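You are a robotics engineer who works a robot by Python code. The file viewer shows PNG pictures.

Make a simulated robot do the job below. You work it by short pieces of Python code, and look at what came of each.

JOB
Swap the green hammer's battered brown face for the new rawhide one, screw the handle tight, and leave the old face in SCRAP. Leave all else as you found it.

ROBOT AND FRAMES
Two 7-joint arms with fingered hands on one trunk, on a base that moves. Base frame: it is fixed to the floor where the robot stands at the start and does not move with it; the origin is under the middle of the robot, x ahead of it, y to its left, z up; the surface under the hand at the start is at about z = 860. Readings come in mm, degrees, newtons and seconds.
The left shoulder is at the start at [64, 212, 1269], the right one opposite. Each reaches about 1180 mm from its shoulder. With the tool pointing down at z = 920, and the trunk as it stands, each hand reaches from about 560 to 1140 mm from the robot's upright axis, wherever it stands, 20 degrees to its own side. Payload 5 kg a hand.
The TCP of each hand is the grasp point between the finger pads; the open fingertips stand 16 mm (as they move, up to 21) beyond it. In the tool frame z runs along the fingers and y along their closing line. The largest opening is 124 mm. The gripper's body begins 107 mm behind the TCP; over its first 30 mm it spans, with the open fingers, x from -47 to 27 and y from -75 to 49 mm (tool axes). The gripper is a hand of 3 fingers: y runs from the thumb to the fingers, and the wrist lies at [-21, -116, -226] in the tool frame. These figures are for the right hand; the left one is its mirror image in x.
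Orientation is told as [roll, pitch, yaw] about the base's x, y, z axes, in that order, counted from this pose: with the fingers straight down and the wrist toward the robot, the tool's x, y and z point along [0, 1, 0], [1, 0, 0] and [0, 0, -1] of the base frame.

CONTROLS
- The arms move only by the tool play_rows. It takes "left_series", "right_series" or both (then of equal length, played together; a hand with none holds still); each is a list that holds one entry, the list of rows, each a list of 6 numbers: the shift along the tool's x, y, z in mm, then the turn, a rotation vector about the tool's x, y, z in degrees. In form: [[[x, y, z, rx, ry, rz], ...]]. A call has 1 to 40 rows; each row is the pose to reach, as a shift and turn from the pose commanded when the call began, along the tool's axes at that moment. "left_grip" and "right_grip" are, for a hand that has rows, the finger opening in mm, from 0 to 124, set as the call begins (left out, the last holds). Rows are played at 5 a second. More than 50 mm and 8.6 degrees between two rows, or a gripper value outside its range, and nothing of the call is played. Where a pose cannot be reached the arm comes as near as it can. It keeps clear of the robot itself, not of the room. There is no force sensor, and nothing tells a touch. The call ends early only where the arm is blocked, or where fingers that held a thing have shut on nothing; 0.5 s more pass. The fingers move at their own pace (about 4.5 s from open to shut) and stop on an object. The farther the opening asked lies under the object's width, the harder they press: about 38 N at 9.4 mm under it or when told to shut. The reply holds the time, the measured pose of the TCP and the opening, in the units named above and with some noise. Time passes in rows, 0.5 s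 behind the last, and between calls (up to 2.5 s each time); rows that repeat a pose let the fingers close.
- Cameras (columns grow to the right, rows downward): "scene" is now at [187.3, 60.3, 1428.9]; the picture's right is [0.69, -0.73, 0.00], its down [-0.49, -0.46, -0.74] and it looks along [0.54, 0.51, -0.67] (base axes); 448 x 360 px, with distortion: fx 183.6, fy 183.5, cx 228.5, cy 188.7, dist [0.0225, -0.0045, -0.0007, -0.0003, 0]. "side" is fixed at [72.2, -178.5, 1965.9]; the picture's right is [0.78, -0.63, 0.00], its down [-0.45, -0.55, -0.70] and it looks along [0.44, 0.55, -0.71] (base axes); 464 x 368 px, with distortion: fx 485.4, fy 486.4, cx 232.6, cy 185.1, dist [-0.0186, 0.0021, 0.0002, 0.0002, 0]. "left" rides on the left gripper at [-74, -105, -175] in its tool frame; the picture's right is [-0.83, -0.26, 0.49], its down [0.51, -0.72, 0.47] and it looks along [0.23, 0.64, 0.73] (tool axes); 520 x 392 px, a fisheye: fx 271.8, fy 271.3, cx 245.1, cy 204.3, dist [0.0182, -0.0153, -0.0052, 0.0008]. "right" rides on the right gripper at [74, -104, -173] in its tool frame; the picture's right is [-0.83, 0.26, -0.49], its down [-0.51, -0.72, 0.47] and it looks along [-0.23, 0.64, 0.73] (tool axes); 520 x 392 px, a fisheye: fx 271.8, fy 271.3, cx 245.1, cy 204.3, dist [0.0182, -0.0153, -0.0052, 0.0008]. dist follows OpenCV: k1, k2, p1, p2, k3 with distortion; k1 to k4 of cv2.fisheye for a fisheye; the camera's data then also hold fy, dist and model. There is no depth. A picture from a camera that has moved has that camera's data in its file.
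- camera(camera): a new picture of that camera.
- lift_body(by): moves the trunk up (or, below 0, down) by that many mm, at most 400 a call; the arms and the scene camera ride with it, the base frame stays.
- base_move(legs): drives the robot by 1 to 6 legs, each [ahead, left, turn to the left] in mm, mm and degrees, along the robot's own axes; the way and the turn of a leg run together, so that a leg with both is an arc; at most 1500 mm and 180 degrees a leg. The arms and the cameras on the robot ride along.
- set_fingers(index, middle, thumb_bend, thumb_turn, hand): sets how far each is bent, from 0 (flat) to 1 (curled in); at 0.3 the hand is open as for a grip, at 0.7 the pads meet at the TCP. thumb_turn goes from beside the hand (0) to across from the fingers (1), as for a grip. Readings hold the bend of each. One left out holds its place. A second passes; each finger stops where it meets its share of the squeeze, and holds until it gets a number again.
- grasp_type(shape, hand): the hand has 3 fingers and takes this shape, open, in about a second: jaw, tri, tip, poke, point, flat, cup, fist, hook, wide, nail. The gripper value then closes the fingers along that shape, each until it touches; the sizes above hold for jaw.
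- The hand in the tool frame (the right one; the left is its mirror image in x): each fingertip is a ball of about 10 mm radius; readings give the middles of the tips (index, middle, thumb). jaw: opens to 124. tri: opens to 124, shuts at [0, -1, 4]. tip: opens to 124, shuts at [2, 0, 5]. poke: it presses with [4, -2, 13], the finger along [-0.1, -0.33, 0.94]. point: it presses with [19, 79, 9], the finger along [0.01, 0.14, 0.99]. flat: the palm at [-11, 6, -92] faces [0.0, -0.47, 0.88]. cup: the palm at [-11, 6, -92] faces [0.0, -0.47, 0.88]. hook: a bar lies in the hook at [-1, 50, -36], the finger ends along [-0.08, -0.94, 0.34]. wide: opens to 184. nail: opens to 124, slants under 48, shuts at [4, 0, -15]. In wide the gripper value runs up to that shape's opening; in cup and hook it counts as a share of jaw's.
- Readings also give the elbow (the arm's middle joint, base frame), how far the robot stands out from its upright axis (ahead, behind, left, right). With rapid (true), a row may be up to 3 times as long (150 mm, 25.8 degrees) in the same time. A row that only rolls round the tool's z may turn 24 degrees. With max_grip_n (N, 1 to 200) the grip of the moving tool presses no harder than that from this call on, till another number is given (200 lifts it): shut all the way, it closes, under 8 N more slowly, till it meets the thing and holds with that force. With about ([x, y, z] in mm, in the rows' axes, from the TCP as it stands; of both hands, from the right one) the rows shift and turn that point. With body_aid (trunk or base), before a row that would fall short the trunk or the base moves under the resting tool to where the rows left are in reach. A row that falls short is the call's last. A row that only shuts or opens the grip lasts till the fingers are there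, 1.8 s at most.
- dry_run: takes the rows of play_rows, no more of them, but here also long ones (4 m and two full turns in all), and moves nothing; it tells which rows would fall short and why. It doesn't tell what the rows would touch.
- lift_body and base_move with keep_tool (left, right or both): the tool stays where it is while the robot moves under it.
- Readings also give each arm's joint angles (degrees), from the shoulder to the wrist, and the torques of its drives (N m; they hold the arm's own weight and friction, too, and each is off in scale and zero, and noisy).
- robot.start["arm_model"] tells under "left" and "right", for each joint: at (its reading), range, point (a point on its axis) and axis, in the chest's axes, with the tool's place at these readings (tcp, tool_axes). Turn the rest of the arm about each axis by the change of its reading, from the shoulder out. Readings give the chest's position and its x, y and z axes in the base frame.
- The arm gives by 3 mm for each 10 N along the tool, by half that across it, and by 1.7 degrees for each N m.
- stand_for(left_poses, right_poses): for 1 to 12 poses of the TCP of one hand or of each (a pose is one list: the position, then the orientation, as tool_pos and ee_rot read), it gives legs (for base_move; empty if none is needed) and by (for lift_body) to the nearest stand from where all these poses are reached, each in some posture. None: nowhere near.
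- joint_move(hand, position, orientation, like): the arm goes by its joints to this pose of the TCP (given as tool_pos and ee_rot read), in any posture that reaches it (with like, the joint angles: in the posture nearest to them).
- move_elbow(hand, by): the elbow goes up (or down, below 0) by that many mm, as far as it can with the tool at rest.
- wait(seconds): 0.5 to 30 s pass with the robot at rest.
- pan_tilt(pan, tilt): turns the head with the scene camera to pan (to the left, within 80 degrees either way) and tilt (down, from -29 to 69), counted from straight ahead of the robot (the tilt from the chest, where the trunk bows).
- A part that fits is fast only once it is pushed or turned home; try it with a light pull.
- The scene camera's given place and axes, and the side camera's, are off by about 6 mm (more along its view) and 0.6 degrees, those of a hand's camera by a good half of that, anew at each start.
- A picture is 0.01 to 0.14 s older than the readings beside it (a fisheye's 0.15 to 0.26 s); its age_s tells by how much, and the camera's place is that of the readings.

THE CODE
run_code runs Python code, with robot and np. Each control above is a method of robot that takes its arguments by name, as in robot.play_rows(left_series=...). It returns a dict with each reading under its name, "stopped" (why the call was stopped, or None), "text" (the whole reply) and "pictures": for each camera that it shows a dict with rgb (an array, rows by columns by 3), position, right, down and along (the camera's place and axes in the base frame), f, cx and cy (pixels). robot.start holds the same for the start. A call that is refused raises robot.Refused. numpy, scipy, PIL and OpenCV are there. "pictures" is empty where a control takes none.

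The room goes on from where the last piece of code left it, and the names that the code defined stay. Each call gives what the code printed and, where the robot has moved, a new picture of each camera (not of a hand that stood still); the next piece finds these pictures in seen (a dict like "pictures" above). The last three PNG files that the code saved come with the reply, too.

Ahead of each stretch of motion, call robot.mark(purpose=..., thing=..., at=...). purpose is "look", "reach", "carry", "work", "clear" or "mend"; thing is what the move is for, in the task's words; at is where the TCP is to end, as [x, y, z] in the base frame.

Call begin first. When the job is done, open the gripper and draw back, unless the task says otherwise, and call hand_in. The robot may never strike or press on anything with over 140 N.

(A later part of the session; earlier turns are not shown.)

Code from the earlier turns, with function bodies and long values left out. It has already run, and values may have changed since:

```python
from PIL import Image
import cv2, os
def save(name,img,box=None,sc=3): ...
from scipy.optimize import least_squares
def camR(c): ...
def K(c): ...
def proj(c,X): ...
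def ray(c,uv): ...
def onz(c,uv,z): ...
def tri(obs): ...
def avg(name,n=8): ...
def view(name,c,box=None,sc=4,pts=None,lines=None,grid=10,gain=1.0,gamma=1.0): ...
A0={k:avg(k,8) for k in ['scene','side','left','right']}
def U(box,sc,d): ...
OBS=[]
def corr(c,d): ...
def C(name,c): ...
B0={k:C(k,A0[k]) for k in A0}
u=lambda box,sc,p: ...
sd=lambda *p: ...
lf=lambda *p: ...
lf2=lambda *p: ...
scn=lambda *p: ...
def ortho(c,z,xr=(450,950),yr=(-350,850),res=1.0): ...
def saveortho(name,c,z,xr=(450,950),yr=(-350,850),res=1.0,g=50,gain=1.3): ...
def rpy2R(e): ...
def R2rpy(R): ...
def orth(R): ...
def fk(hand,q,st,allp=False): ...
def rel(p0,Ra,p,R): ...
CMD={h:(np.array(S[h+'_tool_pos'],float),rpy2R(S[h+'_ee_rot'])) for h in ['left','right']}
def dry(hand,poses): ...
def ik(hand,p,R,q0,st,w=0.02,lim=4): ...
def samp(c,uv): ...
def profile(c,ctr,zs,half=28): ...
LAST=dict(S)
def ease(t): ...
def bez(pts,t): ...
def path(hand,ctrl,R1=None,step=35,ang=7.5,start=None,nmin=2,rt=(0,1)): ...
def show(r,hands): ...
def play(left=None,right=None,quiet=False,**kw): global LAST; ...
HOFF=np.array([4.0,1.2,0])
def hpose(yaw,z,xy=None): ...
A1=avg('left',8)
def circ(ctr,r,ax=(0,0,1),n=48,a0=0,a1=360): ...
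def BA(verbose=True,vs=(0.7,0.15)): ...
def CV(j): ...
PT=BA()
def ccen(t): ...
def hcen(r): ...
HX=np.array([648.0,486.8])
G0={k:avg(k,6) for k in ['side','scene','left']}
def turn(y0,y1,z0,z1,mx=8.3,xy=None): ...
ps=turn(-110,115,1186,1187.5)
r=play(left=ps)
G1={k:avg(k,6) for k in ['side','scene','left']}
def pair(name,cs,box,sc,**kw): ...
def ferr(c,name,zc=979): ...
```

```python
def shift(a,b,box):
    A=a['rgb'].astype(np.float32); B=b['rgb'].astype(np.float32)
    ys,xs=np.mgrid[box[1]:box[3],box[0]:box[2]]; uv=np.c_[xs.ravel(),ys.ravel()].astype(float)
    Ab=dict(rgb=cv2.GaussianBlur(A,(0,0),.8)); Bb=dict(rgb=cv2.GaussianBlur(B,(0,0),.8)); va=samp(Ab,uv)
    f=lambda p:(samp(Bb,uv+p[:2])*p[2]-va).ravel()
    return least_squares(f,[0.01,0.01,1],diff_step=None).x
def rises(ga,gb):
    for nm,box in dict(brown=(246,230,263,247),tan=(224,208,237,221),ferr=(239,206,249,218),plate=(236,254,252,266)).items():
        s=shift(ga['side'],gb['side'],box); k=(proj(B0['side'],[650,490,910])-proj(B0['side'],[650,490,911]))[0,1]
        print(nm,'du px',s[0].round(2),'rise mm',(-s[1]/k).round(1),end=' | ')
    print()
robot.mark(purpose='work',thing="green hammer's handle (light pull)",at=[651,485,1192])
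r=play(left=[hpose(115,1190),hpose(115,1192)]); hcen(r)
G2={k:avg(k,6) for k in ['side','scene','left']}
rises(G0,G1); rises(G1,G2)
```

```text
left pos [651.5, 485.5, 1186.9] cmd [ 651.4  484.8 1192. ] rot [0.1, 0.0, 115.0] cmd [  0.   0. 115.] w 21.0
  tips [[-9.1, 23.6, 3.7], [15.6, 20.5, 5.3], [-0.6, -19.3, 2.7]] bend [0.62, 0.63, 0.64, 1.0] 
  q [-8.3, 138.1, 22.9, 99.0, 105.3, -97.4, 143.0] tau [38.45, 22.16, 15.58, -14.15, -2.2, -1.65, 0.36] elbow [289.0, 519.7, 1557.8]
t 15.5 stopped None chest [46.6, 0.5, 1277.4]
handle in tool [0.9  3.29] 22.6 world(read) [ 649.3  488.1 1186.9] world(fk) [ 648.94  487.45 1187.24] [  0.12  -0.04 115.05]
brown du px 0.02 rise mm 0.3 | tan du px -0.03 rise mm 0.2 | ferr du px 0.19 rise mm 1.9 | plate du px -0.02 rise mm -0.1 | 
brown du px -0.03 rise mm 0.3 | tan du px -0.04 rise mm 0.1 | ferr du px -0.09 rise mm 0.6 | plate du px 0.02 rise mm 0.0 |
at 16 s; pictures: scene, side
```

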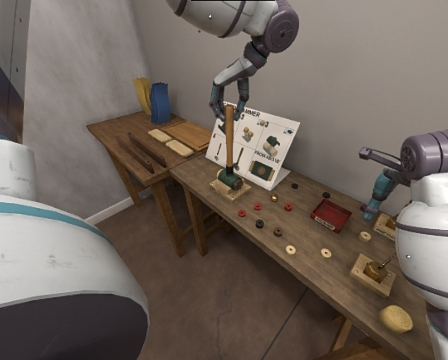

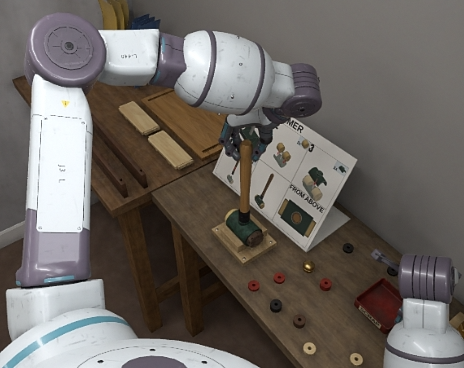

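```python
HOFF[:2]=(1.8,3.2); HX=np.array([648.3,486.8])
def swing(y0,y1,z):
    # open-handed return: quick pure rolls in the middle, the small shift in the slow end rows
    sg=np.sign(y1-y0); d=abs(y1-y0)
    ends=[8]; mid=d-2*8-2*14; n=int(np.ceil(mid/18)); steps=[8,14]+[mid/n]*n+[14,8]
    ys=y0+sg*np.cumsum(steps); pm=np.r_[HX,z]
    return [(pm,rpy2R([0,0,y])) for y in ys[:-1]]+[hpose(y1,z)]
robot.mark(purpose='reach',thing="green hammer's handle (regrip)",at=[646,490,1188])
r=play(left=[hpose(115,1188),hpose(115,1188)],left_grip=54,quiet=True); print(r['left_width'],r['time_s'])
r=play(left=swing(115,-110,1188))
```

```text
27.2 16.4
left pos [647.9, 490.6, 1187.8] cmd [ 647.7  490.4 1188. ] rot [0.4, 0.1, -110.0] cmd [   0.    0. -110.] w 54.0
  tips [[-9.2, 35.8, 4.8], [16.0, 36.5, 5.4], [-0.2, -38.4, 2.9]] bend [0.53, 0.53, 0.52, 1.0] 
  q [-21.6, 118.9, 41.9, 77.9, 147.1, -94.5, -102.1] tau [30.25, 23.74, 15.54, -6.11, 1.07, -0.49, 0.34] elbow [263.4, 618.6, 1425.5]
t 20.0 stopped None chest [45.5, 0.8, 1277.5]
at 20 s; pictures: scene, left, side
```

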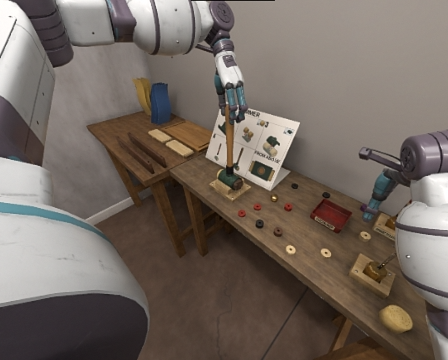

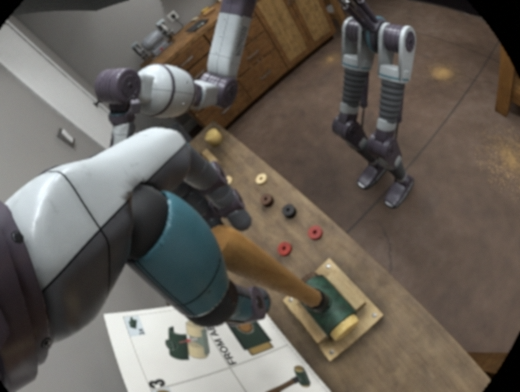

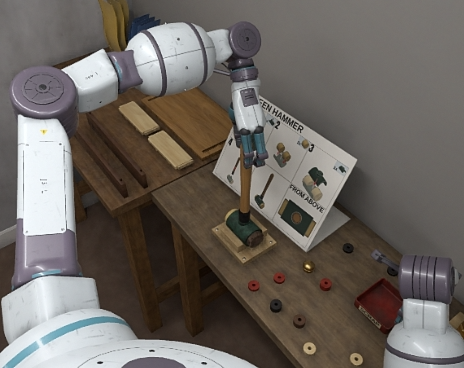

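```python
G3={k:avg(k,6) for k in ['side','scene']}; rises(G0,G3)
def screw(y0,y1,z0,z1,mx=13,**kw):
    global LAST
    ps=turn(y0,y1,z0,z1,mx)
    p0,Ra=CMD['left']
    rows=[[float(x) for x in rel(p0+Ra@HOFF,Ra,p+R@HOFF,R)] for p,R in ps]
    try:
        r=robot.play_rows(left_series=[rows],about=[float(x) for x in HOFF],**kw)
        CMD['left']=ps[-1]; LAST=r; show(r,['left'])
    except robot.Refused as e:
        print('refused',e); r=play(left=turn(y0,y1,z0,z1),**kw)
    return r
robot.mark(purpose='work',thing="green hammer's handle (unscrew)",at=[651,485,1193])
r=play(left=[CMD['left']],left_grip=0); hcen(r)
r=screw(-110,115,1188,1194); hcen(r)
G4={k:avg(k,6) for k in ['side','scene','left']}; rises(G0,G4)
print([ferr(G4[k],k) for k in ('side','scene')])
```

```text
brown du px 0.02 rise mm 0.1 | tan du px -0.03 rise mm 0.2 | ferr du px 0.32 rise mm 1.9 | plate du px 0.01 rise mm -0.0 | 
left pos [648.4, 491.7, 1187.4] cmd [ 647.7  490.4 1188. ] rot [0.0, 0.1, -109.9] cmd [   0.    0. -110.] w 27.4
  tips [[-9.1, 24.4, 3.9], [16.6, 22.4, 4.4], [-0.4, -18.9, 2.8]] bend [0.61, 0.62, 0.63, 1.0] 
  q [-21.5, 118.9, 41.8, 78.0, 147.1, -94.6, -101.8] tau [31.21, 24.57, 17.58, -6.37, 1.52, -0.46, 0.21] elbow [264.1, 618.4, 1423.7]
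t 22.5 stopped None chest [45.4, 0.9, 1277.5]
handle in tool [2.25 4.16] 23.2 world(read) [ 649.1   487.02 1187.39] world(fk) [ 647.06  487.7  1186.86] [   0.05   -0.07 -109.86]
left pos [651.7, 486.4, 1190.5] cmd [ 651.3  484.7 1194. ] rot [-0.1, -0.1, 115.2] cmd [  0.   0. 115.] w 23.4
  tips [[-9.7, 23.4, 3.6], [15.6, 22.7, 4.8], [-0.4, -18.3, 2.0]] bend [0.62, 0.62, 0.64, 1.0] 
  q [-7.7, 138.8, 21.8, 99.0, 105.9, -96.6, 142.8] tau [39.19, 22.91, 16.26, -13.59, -2.17, -1.9, 0.29] elbow [286.8, 517.9, 1563.9]
t 27.0 stopped None chest [46.1, 0.9, 1277.6]
handle in tool [2.43 4.22] 22.7 world(read) [ 647.71  489.18 1190.5 ] world(fk) [ 646.53  489.01 1189.03] [ -0.05  -0.03 115.15]
brown du px -0.0 rise mm 1.5 | tan du px -0.06 rise mm 0.7 | ferr du px -0.05 rise mm 4.4 | plate du px -0.0 rise mm -0.2 | 
[np.float64(987.0), np.float64(986.0)]
at 27 s; pictures: scene, left, side
```

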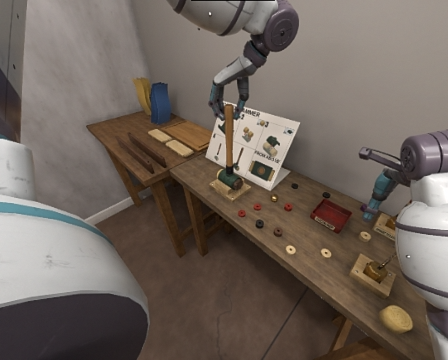

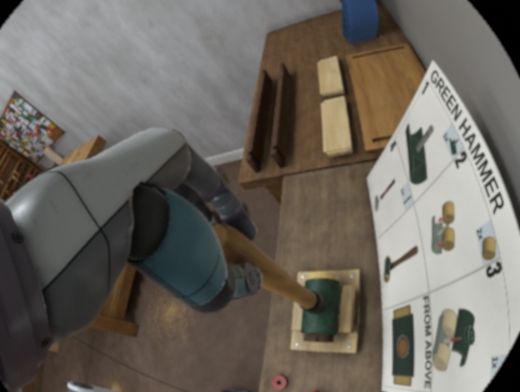

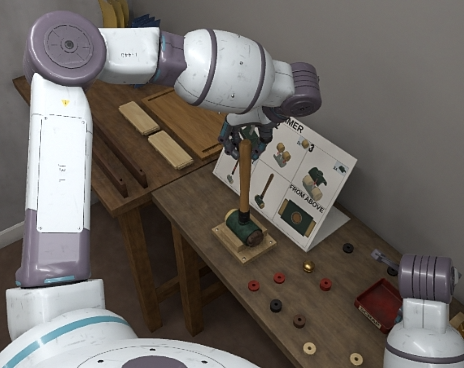

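```python
HOFF[:2]=(2.2,3.8); HX=np.array([648.0,487.0])
def fkz(r): return fk('left',r['left_joint angles'],r)[0][2]
def unscrew_cycle(z):
    robot.mark(purpose='reach',thing="green hammer's handle (regrip)",at=[647,491,z])
    play(left=[hpose(115,z-0.3)],quiet=True)
    r=play(left=[CMD['left']],left_grip=52,quiet=True); print('open',r['left_width'],r['time_s'])
    r=play(left=swing(115,-110,z),quiet=True)
    g={k:avg(k,6) for k in ['side','scene']}; rises(G0,g); print([ferr(g[k],k) for k in ('side','scene')])
    robot.mark(purpose='work',thing="green hammer's handle (unscrew)",at=[651,485,z+5])
    r=play(left=[CMD['left']],left_grip=0,quiet=True); hcen(r)
    r=screw(-110,115,z,z+5); hcen(r)
    g={k:avg(k,6) for k in ['side','scene','left']}; rises(G0,g)
    print([ferr(g[k],k) for k in ('side','scene')], 'deflection',z+5-fkz(r))
    return g
G5=unscrew_cycle(1190)
pair('a.png',[G1['left'],G5['left']],(270,250,375,365),6)
```

```text
open 53.7 29.3
brown du px -0.04 rise mm 0.1 | tan du px -0.07 rise mm 0.4 | ferr du px 0.12 rise mm 2.8 | plate du px 0.0 rise mm -0.0 | 
[np.float64(985.0), np.float64(985.25)]
handle in tool [2.01 4.23] 22.3 world(read) [ 646.83  486.84 1190.61] world(fk) [ 647.44  487.04 1190.93] [  -0.1    -0.08 -110.08]
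left pos [652.2, 485.3, 1192.7] cmd [ 651.6  484.5 1195. ] rot [0.0, 0.1, 115.0] cmd [  0.   0. 115.] w 21.3
  tips [[-10.5, 23.4, 4.2], [16.2, 22.2, 5.4], [0.5, -18.0, 2.8]] bend [0.62, 0.62, 0.65, 1.0] 
  q [-7.8, 138.7, 22.1, 98.8, 105.8, -96.8, 142.5] tau [37.55, 21.53, 15.33, -13.48, -1.91, -1.73, 0.21] elbow [289.1, 517.8, 1562.7]
t 39.8 stopped None chest [47.0, 1.0, 1277.9]
handle in tool [2.03 4.57] 22.6 world(read) [ 648.43  488.58 1192.69] world(fk) [ 648.8   489.38 1191.01] [  0.     0.04 114.94]
brown du px -0.05 rise mm 1.2 | tan du px -0.05 rise mm 0.7 | ferr du px 0.01 rise mm 5.7 | plate du px -0.0 rise mm -0.2 | 
[np.float64(988.25), np.float64(987.25)] deflection 3.9820594374932625
at 40 s; pictures: scene, side, a.png
```

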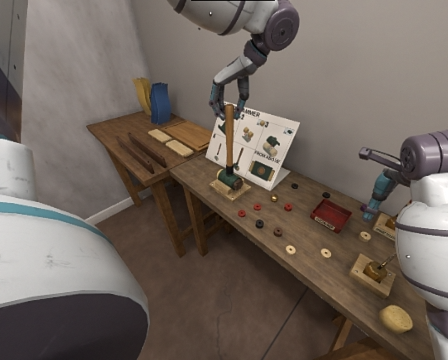

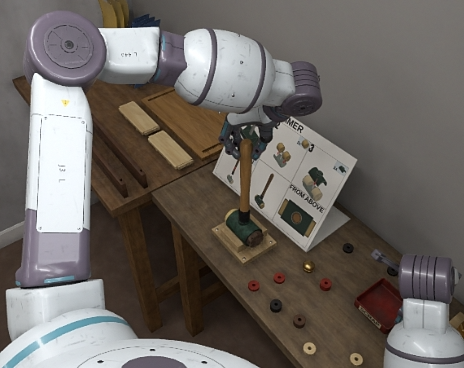

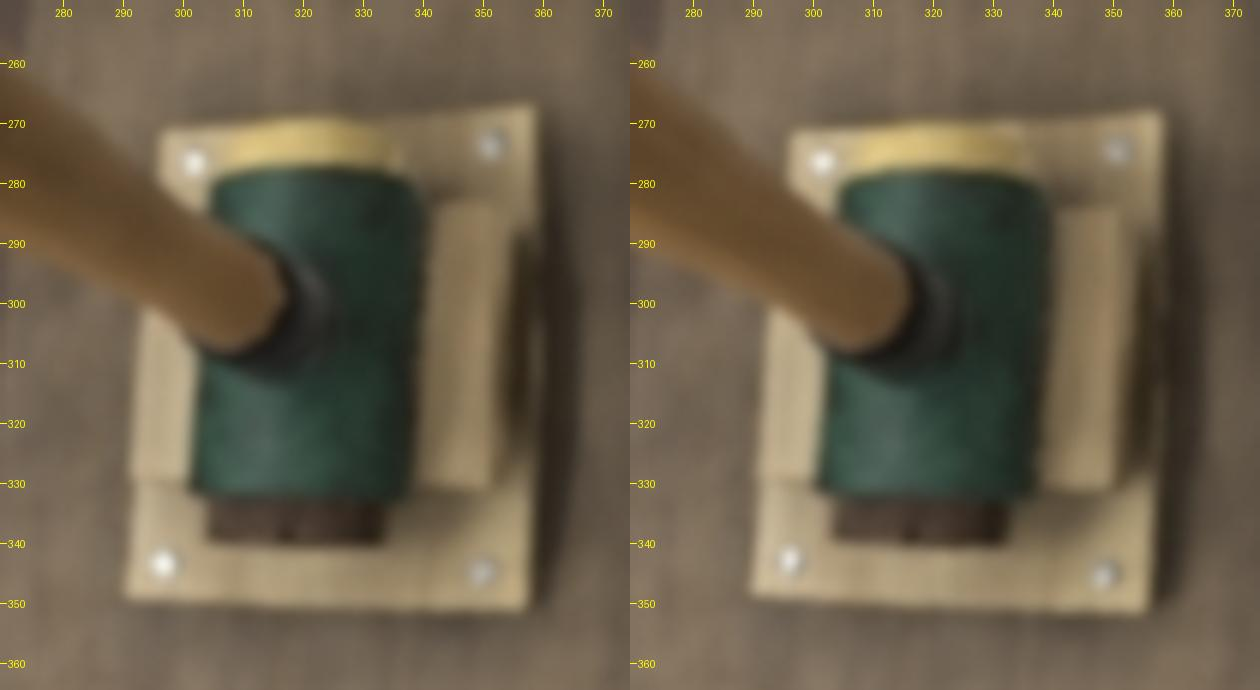

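```python
G6=unscrew_cycle(1191)
```

```text
open 53.6 42.1
brown du px -0.07 rise mm 0.1 | tan du px -0.05 rise mm 0.6 | ferr du px 0.11 rise mm 4.6 | plate du px 0.0 rise mm -0.0 | 
[np.float64(987.5), np.float64(986.5)]
handle in tool [2.04 2.98] 22.9 world(read) [ 647.1   487.1  1191.02] world(fk) [ 647.62  487.35 1192.08] [   0.06   -0.3  -110.  ]
left pos [652.6, 485.0, 1192.7] cmd [ 651.6  484.5 1196. ] rot [0.1, 0.2, 114.9] cmd [  0.   0. 115.] w 21.7
  tips [[-9.5, 21.4, 4.9], [16.3, 22.4, 4.1], [-0.2, -19.2, 1.9]] bend [0.63, 0.63, 0.63, 1.0] 
  q [-7.6, 139.1, 21.7, 98.7, 106.2, -96.5, 142.4] tau [35.05, 22.23, 13.44, -12.5, -1.27, -1.31, 0.16] elbow [291.4, 516.2, 1562.9]
t 52.3 stopped None chest [45.6, -0.3, 1278.8]
handle in tool [4.13 3.16] 22.8 world(read) [ 647.53  486.13 1192.7 ] world(fk) [ 646.48  485.47 1193.09] [ -0.03   0.09 115.02]
brown du px -0.07 rise mm 0.3 | tan du px -0.04 rise mm 0.7 | ferr du px -0.0 rise mm 5.8 | plate du px -0.01 rise mm -0.3 | 
[np.float64(988.5), np.float64(987.25)] deflection 2.903971053000987
at 52 s; pictures: scene, side
```

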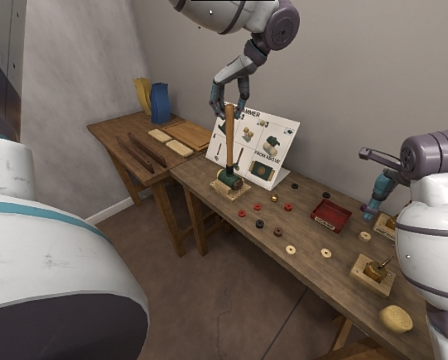

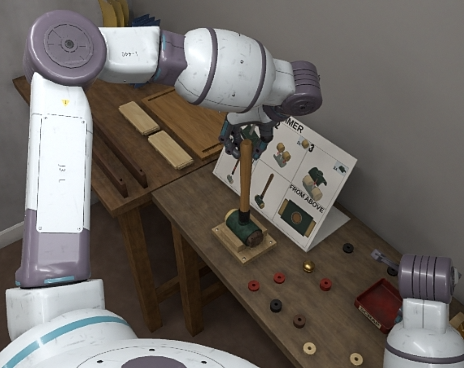

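```python
robot.mark(purpose='work',thing="green hammer's handle (light pull)",at=[651,485,1200])
r=play(left=[hpose(115,1198),hpose(115,1200)]); hcen(r)
g={k:avg(k,6) for k in ['side','scene','left']}; rises(G0,g)
```

```text
left pos [652.8, 485.2, 1193.1] cmd [ 651.6  484.5 1200. ] rot [0.2, 0.1, 114.9] cmd [  0.   0. 115.] w 20.9
  tips [[-9.5, 21.4, 4.9], [16.3, 22.4, 4.1], [-0.2, -19.2, 1.9]] bend [0.63, 0.62, 0.63, 1.0] 
  q [-7.5, 139.1, 21.7, 98.7, 106.2, -96.6, 142.3] tau [41.0, 23.0, 16.91, -15.69, -2.27, -2.06, 0.24] elbow [288.2, 514.3, 1566.4]
t 52.8 stopped None chest [47.5, 0.3, 1277.7]
handle in tool [4.13 3.16] 22.8 world(read) [ 647.73  486.33 1193.11] world(fk) [ 648.07  486.11 1192.54] [  0.03   0.05 114.97]
brown du px -0.08 rise mm 0.6 | tan du px -0.03 rise mm 0.8 | ferr du px 0.03 rise mm 5.8 | plate du px -0.01 rise mm -0.3 |
at 53 s; pictures: scene, side
```

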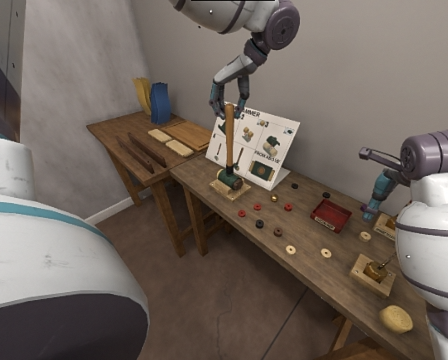

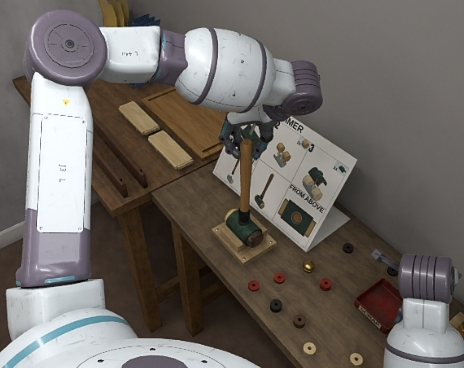

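```python
def unscrew_cycle(z,up=6):
    robot.mark(purpose='reach',thing="green hammer's handle (regrip)",at=[647,491,z])
    play(left=[hpose(115,z)],quiet=True)
    r=play(left=[CMD['left']],left_grip=52,quiet=True); print('open',r['left_width'],r['time_s'])
    r=play(left=swing(115,-110,z),quiet=True)
    g={k:avg(k,6) for k in ['side','scene']}; rises(G0,g); print([ferr(g[k],k) for k in ('side','scene')])
    robot.mark(purpose='work',thing="green hammer's handle (unscrew)",at=[651,485,z+up])
    r=play(left=[CMD['left']],left_grip=0,quiet=True); hcen(r)
    r=screw(-110,115,z,z+up); hcen(r)
    g={k:avg(k,6) for k in ['side','scene','left']}; rises(G0,g)
    print([ferr(g[k],k) for k in ('side','scene')], 'deflection',z+up-fkz(r))
    return g
G7=unscrew_cycle(1192.5)
```

```text
open 52.3 55.0
brown du px 0.08 rise mm -0.3 | tan du px 0.06 rise mm -0.1 | ferr du px 0.28 rise mm 4.9 | plate du px -0.0 rise mm -0.1 | 
[np.float64(987.75), np.float64(987.25)]
handle in tool [2.75 4.57] 23.0 world(read) [ 648.83  484.86 1193.5 ] world(fk) [ 649.    486.13 1191.87] [   0.03   -0.05 -109.88]
left pos [652.4, 484.8, 1194.2] cmd [ 651.6  484.5 1198.5] rot [-0.2, 0.1, 115.0] cmd [  0.   0. 115.] w 21.1
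  tips [[-10.4, 23.4, 4.9], [16.3, 22.9, 3.9], [-0.9, -18.1, 3.6]] bend [0.61, 0.62, 0.65, 1.0] 
  q [-8.2, 137.0, 24.6, 98.9, 104.4, -99.0, 143.0] tau [37.89, 23.65, 16.36, -13.97, -2.27, -2.02, 0.4] elbow [288.1, 523.9, 1552.8]
t 65.1 stopped None chest [46.9, 0.4, 1276.2]
handle in tool [2.6  4.54] 22.9 world(read) [ 648.12  487.81 1194.18] world(fk) [ 647.41  487.46 1193.84] [ -0.15   0.11 114.92]
brown du px 0.05 rise mm 1.1 | tan du px -0.04 rise mm 0.4 | ferr du px 0.06 rise mm 8.2 | plate du px -0.02 rise mm -0.1 | 
[np.float64(990.5), np.float64(989.0)] deflection 4.6433841087196015
at 65 s; pictures: scene, side
```

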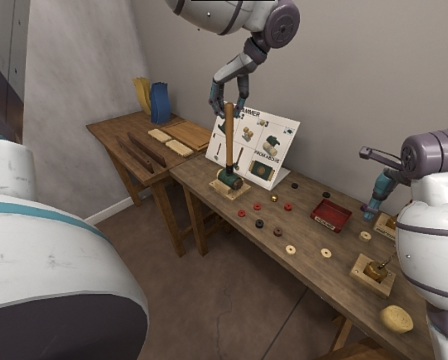

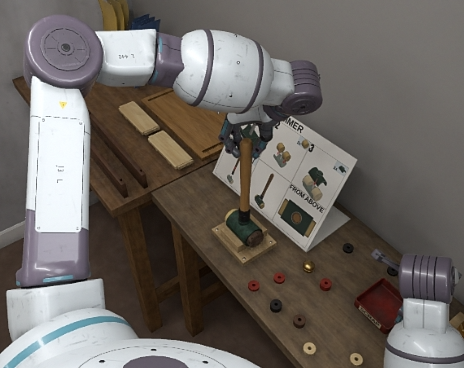

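```python
G8=unscrew_cycle(1194)
```

```text
open 53.0 67.4
brown du px 0.06 rise mm -0.0 | tan du px -0.01 rise mm -0.0 | ferr du px 0.12 rise mm 6.5 | plate du px 0.01 rise mm -0.0 | 
[np.float64(988.75), np.float64(988.25)]
handle in tool [2.49 5.13] 22.9 world(read) [ 647.3   486.13 1194.  ] world(fk) [ 649.39  484.57 1193.66] [  -0.26   -0.21 -109.98]
left pos [651.9, 485.0, 1194.9] cmd [ 651.6  484.5 1200. ] rot [-0.1, 0.4, 114.9] cmd [  0.   0. 115.] w 20.7
  tips [[-8.9, 25.0, 5.5], [16.5, 19.7, 3.1], [-3.3, -17.9, 2.9]] bend [0.6, 0.63, 0.64, 1.0] 
  q [-8.2, 137.1, 24.4, 98.9, 104.6, -98.8, 142.9] tau [39.06, 22.52, 16.79, -13.99, -2.32, -1.88, 0.37] elbow [286.7, 527.9, 1556.7]
t 77.4 stopped None chest [46.2, 1.7, 1278.0]
handle in tool [0.04 4.35] 22.5 world(read) [ 650.03  488.93 1194.87] world(fk) [ 648.99  489.52 1195.95] [ -0.12   0.25 114.91]
brown du px 0.01 rise mm 1.3 | tan du px -0.06 rise mm 0.5 | ferr du px 0.04 rise mm 9.8 | plate du px -0.02 rise mm -0.2 | 
[np.float64(992.0), np.float64(990.25)] deflection 4.033871576658612
at 77 s; pictures: scene, side
```

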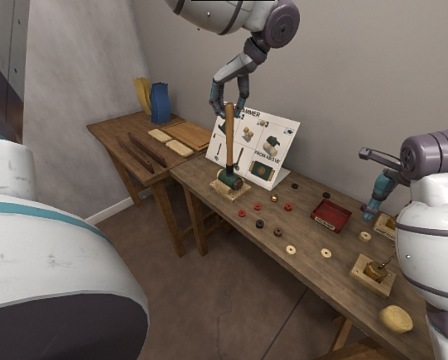

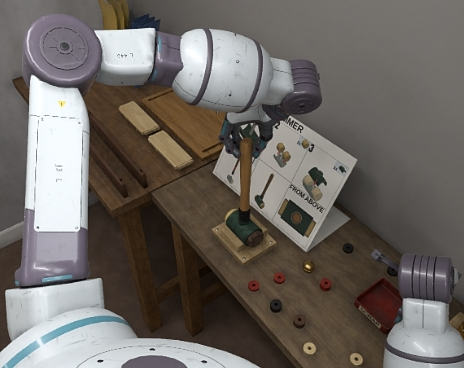

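```python
def card(c,W=1260,H=900,crop=(0,1,0,1)):
    a,b=np.meshgrid(np.linspace(crop[0],crop[1],W),np.linspace(crop[2],crop[3],H))
    a=a.ravel()[:,None]; b=b.ravel()[:,None]
    X=(1-b)*((1-a)*PT['cTL']+a*PT['cTR'])+b*((1-a)*PT['cBL']+a*PT['cBR'])
    p=proj(c,X).astype(np.float32)
    return cv2.remap(c['rgb'].astype(np.float32),p[:,0].reshape(H,W),p[:,1].reshape(H,W),cv2.INTER_CUBIC)
sd16=avg('side',24)
gm=lambda im,g=0.6:(255*(np.clip(im,0,255)/255)**g).astype(np.uint8)
i1=card(C('left',G8['left']),700,700,(0,.36,.08,.58)); i2=card(C('side',sd16),700,700,(0,.36,.08,.58))
Image.fromarray(gm(np.concatenate([i1,i2],1))).save('a.png')
Image.fromarray(gm(card(C('left',G8['left'])),.8)).save('b.png')
view('c.png',sd16,(215,195,280,265),14,gamma=.6)
```

```text
at 77 s; pictures: a.png, b.png, c.png
```

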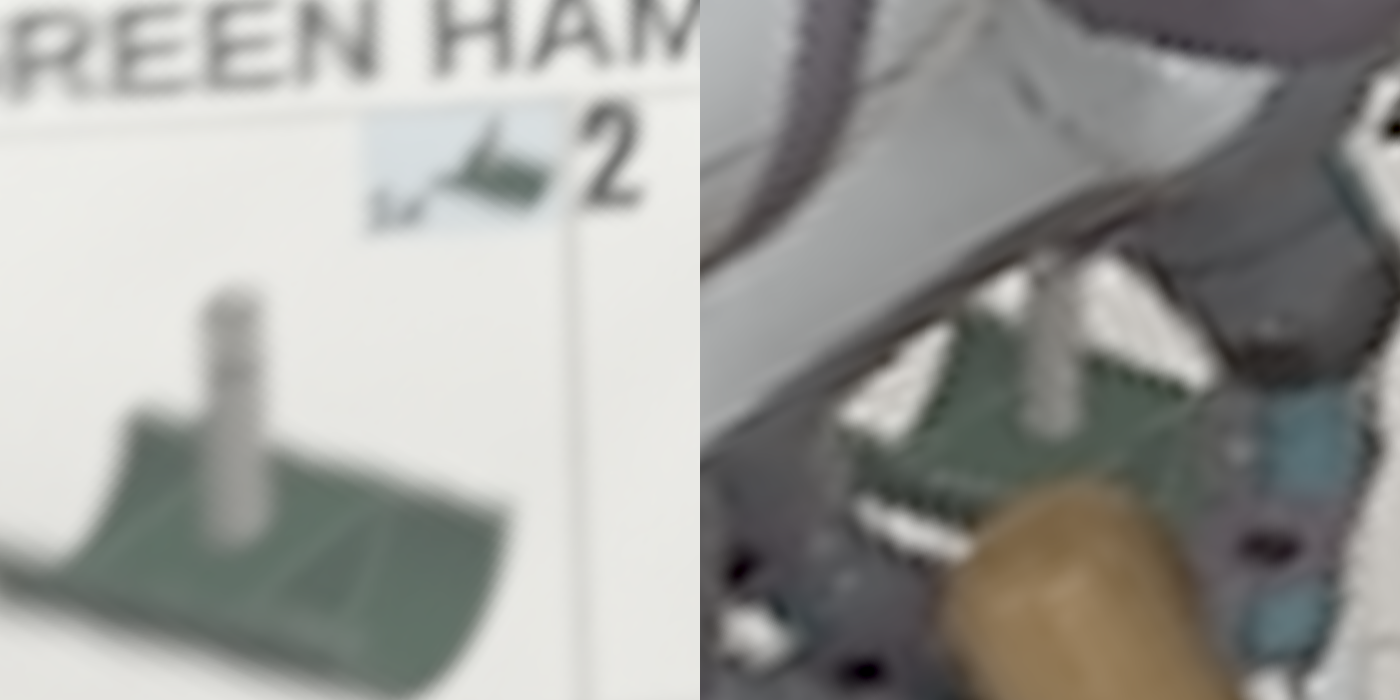

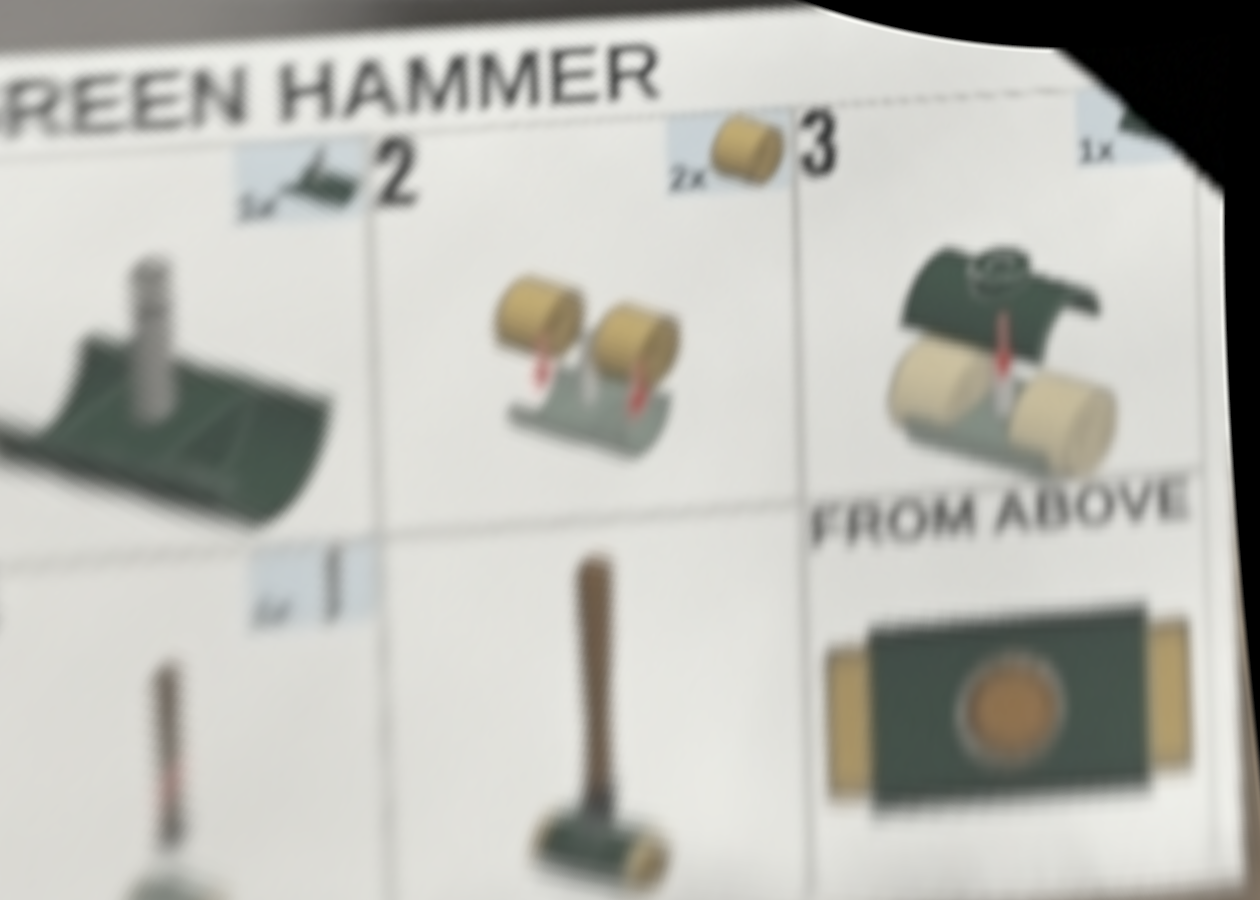

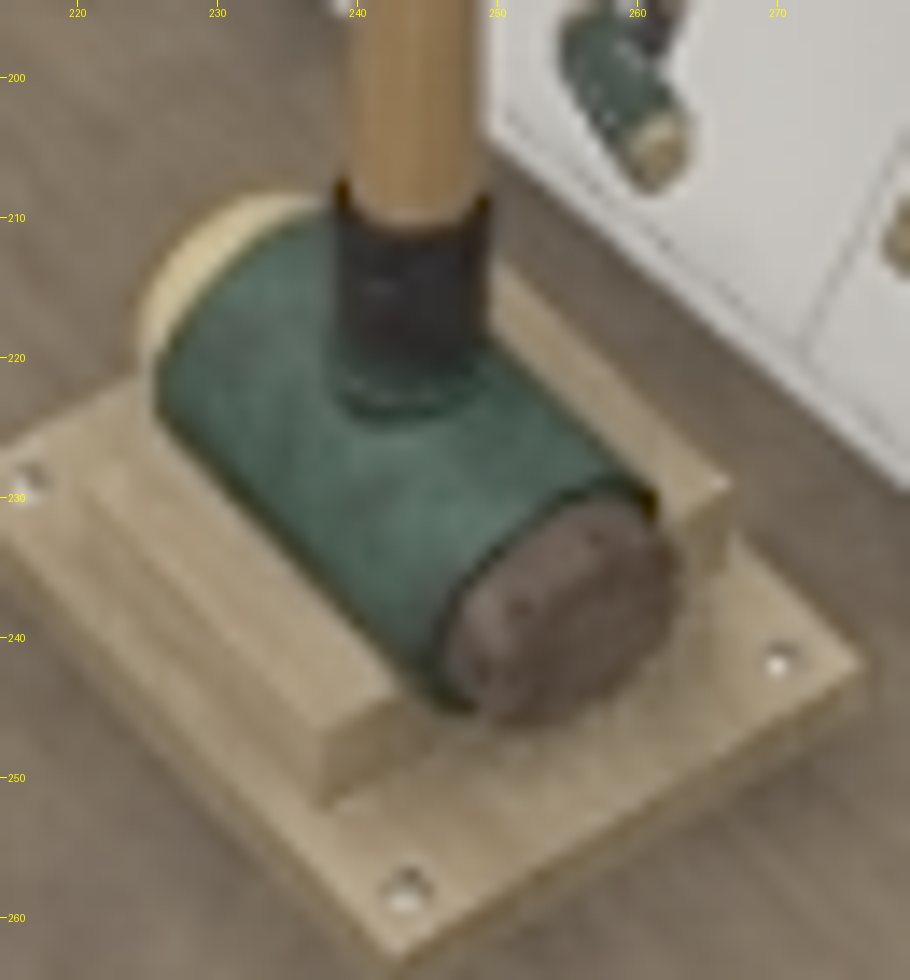

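```python
G9=unscrew_cycle(1195.3)
```

```text
open 53.0 79.6
brown du px 0.04 rise mm -0.0 | tan du px -0.01 rise mm 0.3 | ferr du px 0.19 rise mm 8.3 | plate du px 0.0 rise mm -0.0 | 
[np.float64(990.0), np.float64(989.5)]
handle in tool [2.81 3.8 ] 22.4 world(read) [ 648.84  487.27 1196.63] world(fk) [ 649.42  486.14 1195.9 ] [   0.09   -0.45 -109.93]
left pos [652.6, 485.0, 1197.1] cmd [ 651.6  484.5 1201.3] rot [0.1, 0.1, 115.1] cmd [  0.   0. 115.] w 20.2
  tips [[-6.7, 22.8, 5.2], [16.9, 21.7, 4.9], [1.0, -19.0, 3.5]] bend [0.62, 0.62, 0.64, 1.0] 
  q [-7.8, 137.7, 23.8, 98.6, 105.2, -98.7, 142.6] tau [37.12, 22.68, 15.35, -14.22, -1.97, -2.05, 0.41] elbow [286.3, 521.3, 1556.4]
t 89.8 stopped None chest [46.3, 0.9, 1277.7]
handle in tool [4.21 3.2 ] 22.4 world(read) [ 647.43  486.11 1197.1 ] world(fk) [ 645.77  486.14 1198.2 ] [  0.05   0.06 115.11]
brown du px 0.02 rise mm 0.5 | tan du px -0.05 rise mm 0.3 | ferr du px 0.06 rise mm 9.0 | plate du px -0.02 rise mm -0.1 | 
[np.float64(991.75), np.float64(990.75)] deflection 3.1000668994777243
at 90 s; pictures: scene, side
```

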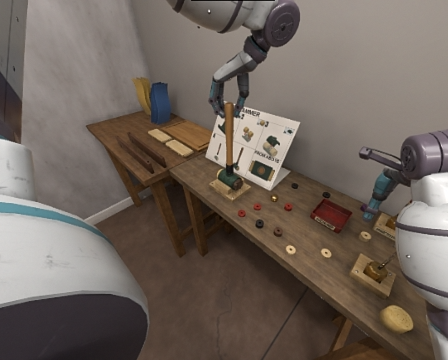

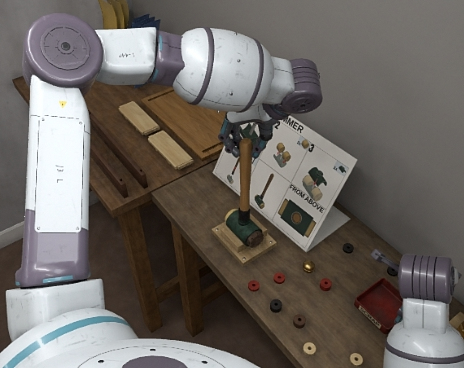

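```python
G10=unscrew_cycle(1196.5)
```

```text
open 53.7 91.9
brown du px 0.0 rise mm -0.0 | tan du px -0.03 rise mm 0.2 | ferr du px 0.11 rise mm 8.7 | plate du px 0.01 rise mm -0.0 | 
[np.float64(991.25), np.float64(990.0)]
handle in tool [2.63 5.41] 23.0 world(read) [ 647.43  485.82 1196.44] world(fk) [ 648.35  486.85 1197.37] [   0.04   -0.39 -109.93]
left pos [651.9, 485.8, 1197.7] cmd [ 651.6  484.5 1202.5] rot [-0.1, 0.1, 115.0] cmd [  0.   0. 115.] w 21.5
  tips [[-8.8, 24.8, 5.6], [16.1, 22.0, 3.5], [-0.3, -17.4, 3.7]] bend [0.6, 0.62, 0.65, 1.0] 
  q [-7.6, 138.2, 23.0, 98.8, 105.6, -97.9, 142.5] tau [37.36, 23.63, 16.31, -14.45, -2.21, -2.1, 0.47] elbow [286.9, 520.0, 1560.8]
t 102.1 stopped None chest [47.8, 0.2, 1278.4]
handle in tool [1.57 4.93] 22.4 world(read) [ 648.39  489.61 1197.69] world(fk) [ 648.69  487.67 1198.03] [ -0.02   0.12 114.97]
brown du px -0.0 rise mm 1.4 | tan du px -0.08 rise mm 0.6 | ferr du px -0.01 rise mm 11.6 | plate du px -0.02 rise mm -0.2 | 
[np.float64(993.25), np.float64(992.75)] deflection 4.461411833164675
at 102 s; pictures: scene, side
```

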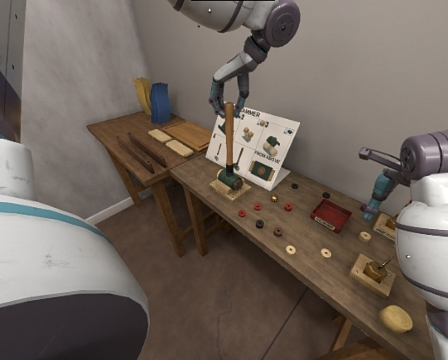

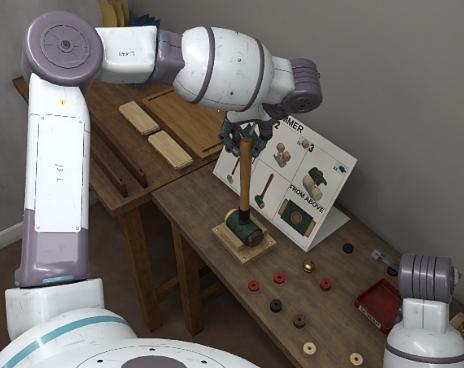

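```python
G11=unscrew_cycle(1197.7)
```

```text
open 52.7 104.5
brown du px -0.0 rise mm -0.0 | tan du px -0.02 rise mm 0.3 | ferr du px 0.05 rise mm 10.1 | plate du px 0.0 rise mm -0.0 | 
[np.float64(992.25), np.float64(991.5)]
handle in tool [2.46 3.14] 22.6 world(read) [ 648.62  486.8  1197.3 ] world(fk) [ 647.27  488.46 1197.72] [  -0.26   -0.2  -110.02]
left pos [650.6, 484.7, 1203.7] cmd [ 651.6  484.5 1203.7] rot [0.1, -0.1, 115.1] cmd [  0.   0. 115.] w 21.3
  tips [[-7.9, 23.2, 5.9], [16.4, 22.4, 4.9], [0.1, -17.8, 3.1]] bend [0.62, 0.62, 0.64, 1.0] 
  q [-7.0, 138.6, 22.7, 98.3, 106.2, -98.3, 141.9] tau [31.23, 20.54, 12.82, -11.81, -1.15, -1.04, 0.35] elbow [286.7, 517.2, 1563.6]
t 114.8 stopped None chest [47.2, 0.7, 1277.0]
handle in tool [3.64 4.17] 22.3 world(read) [ 645.54  486.93 1203.71] world(fk) [ 646.11  487.5  1203.31] [  0.22  -0.01 115.2 ]
brown du px -0.0 rise mm -0.3 | tan du px -0.02 rise mm 0.2 | ferr du px 0.45 rise mm 16.7 | plate du px -0.01 rise mm -0.2 | 
[np.float64(997.5), np.float64(957.0)] deflection 0.40410775247414676
at 115 s; pictures: scene, left, side
```

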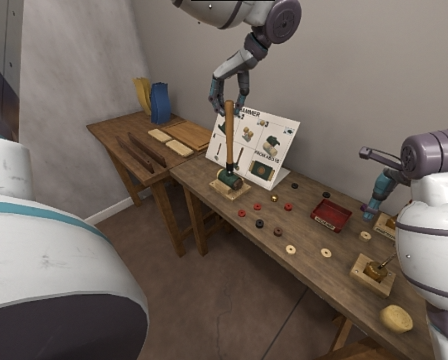

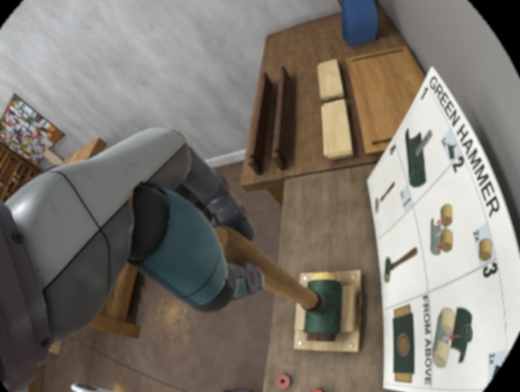

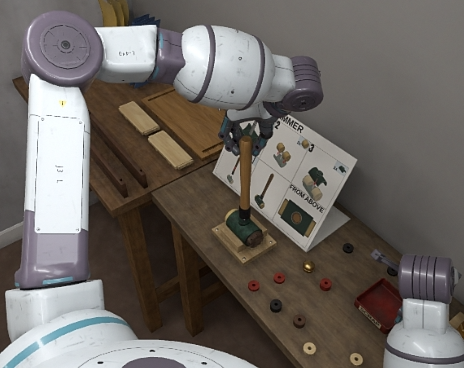

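```python
REF_FREE=(CMD['left'],LAST,G11)
robot.mark(purpose='carry',thing="green hammer's handle (hold aside)",at=[635,700,1265])
p0=CMD['left'][0]
ps=[(p0+[0,0,5],CMD['left'][1]),(p0+[0,0,14],CMD['left'][1])]
ps+=path('left',[p0+[0,0,65],(648,520,1268),(635,700,1265)],start=ps[-1],step=28)
print(dry('left',ps)['text'][:100])
r=play(left=ps)
H0={k:avg(k,10) for k in ['side','scene','left']}
view('a.png',H0['side'],(205,190,285,270),12,gamma=.7)
view('b.png',H0['scene'],(205,160,255,205),18,gamma=.7)
pair('c.png',[G11['left'],H0['left']],(200,200,380,392),4)
```

```text
every row is in reach
left fingertips at the last pose, as now bent (base frame): [[632.0, 724.0, 12
left pos [634.0, 699.5, 1265.2] cmd [ 635.  700. 1265.] rot [-0.1, 0.0, 115.0] cmd [  0.   0. 115.] w 21.9
  tips [[-7.9, 23.2, 5.9], [15.3, 23.6, 4.8], [0.1, -17.8, 3.1]] bend [0.62, 0.62, 0.64, 1.0] 
  q [0.0, 128.5, 14.6, 82.5, 94.0, -99.4, 117.8] tau [29.32, 32.1, 14.66, -11.61, -1.66, -0.61, 0.32] elbow [223.5, 579.2, 1530.6]
t 118.8 stopped None chest [46.9, -1.2, 1278.4]
at 119 s; pictures: scene, left, side, a.png, b.png, c.png
```

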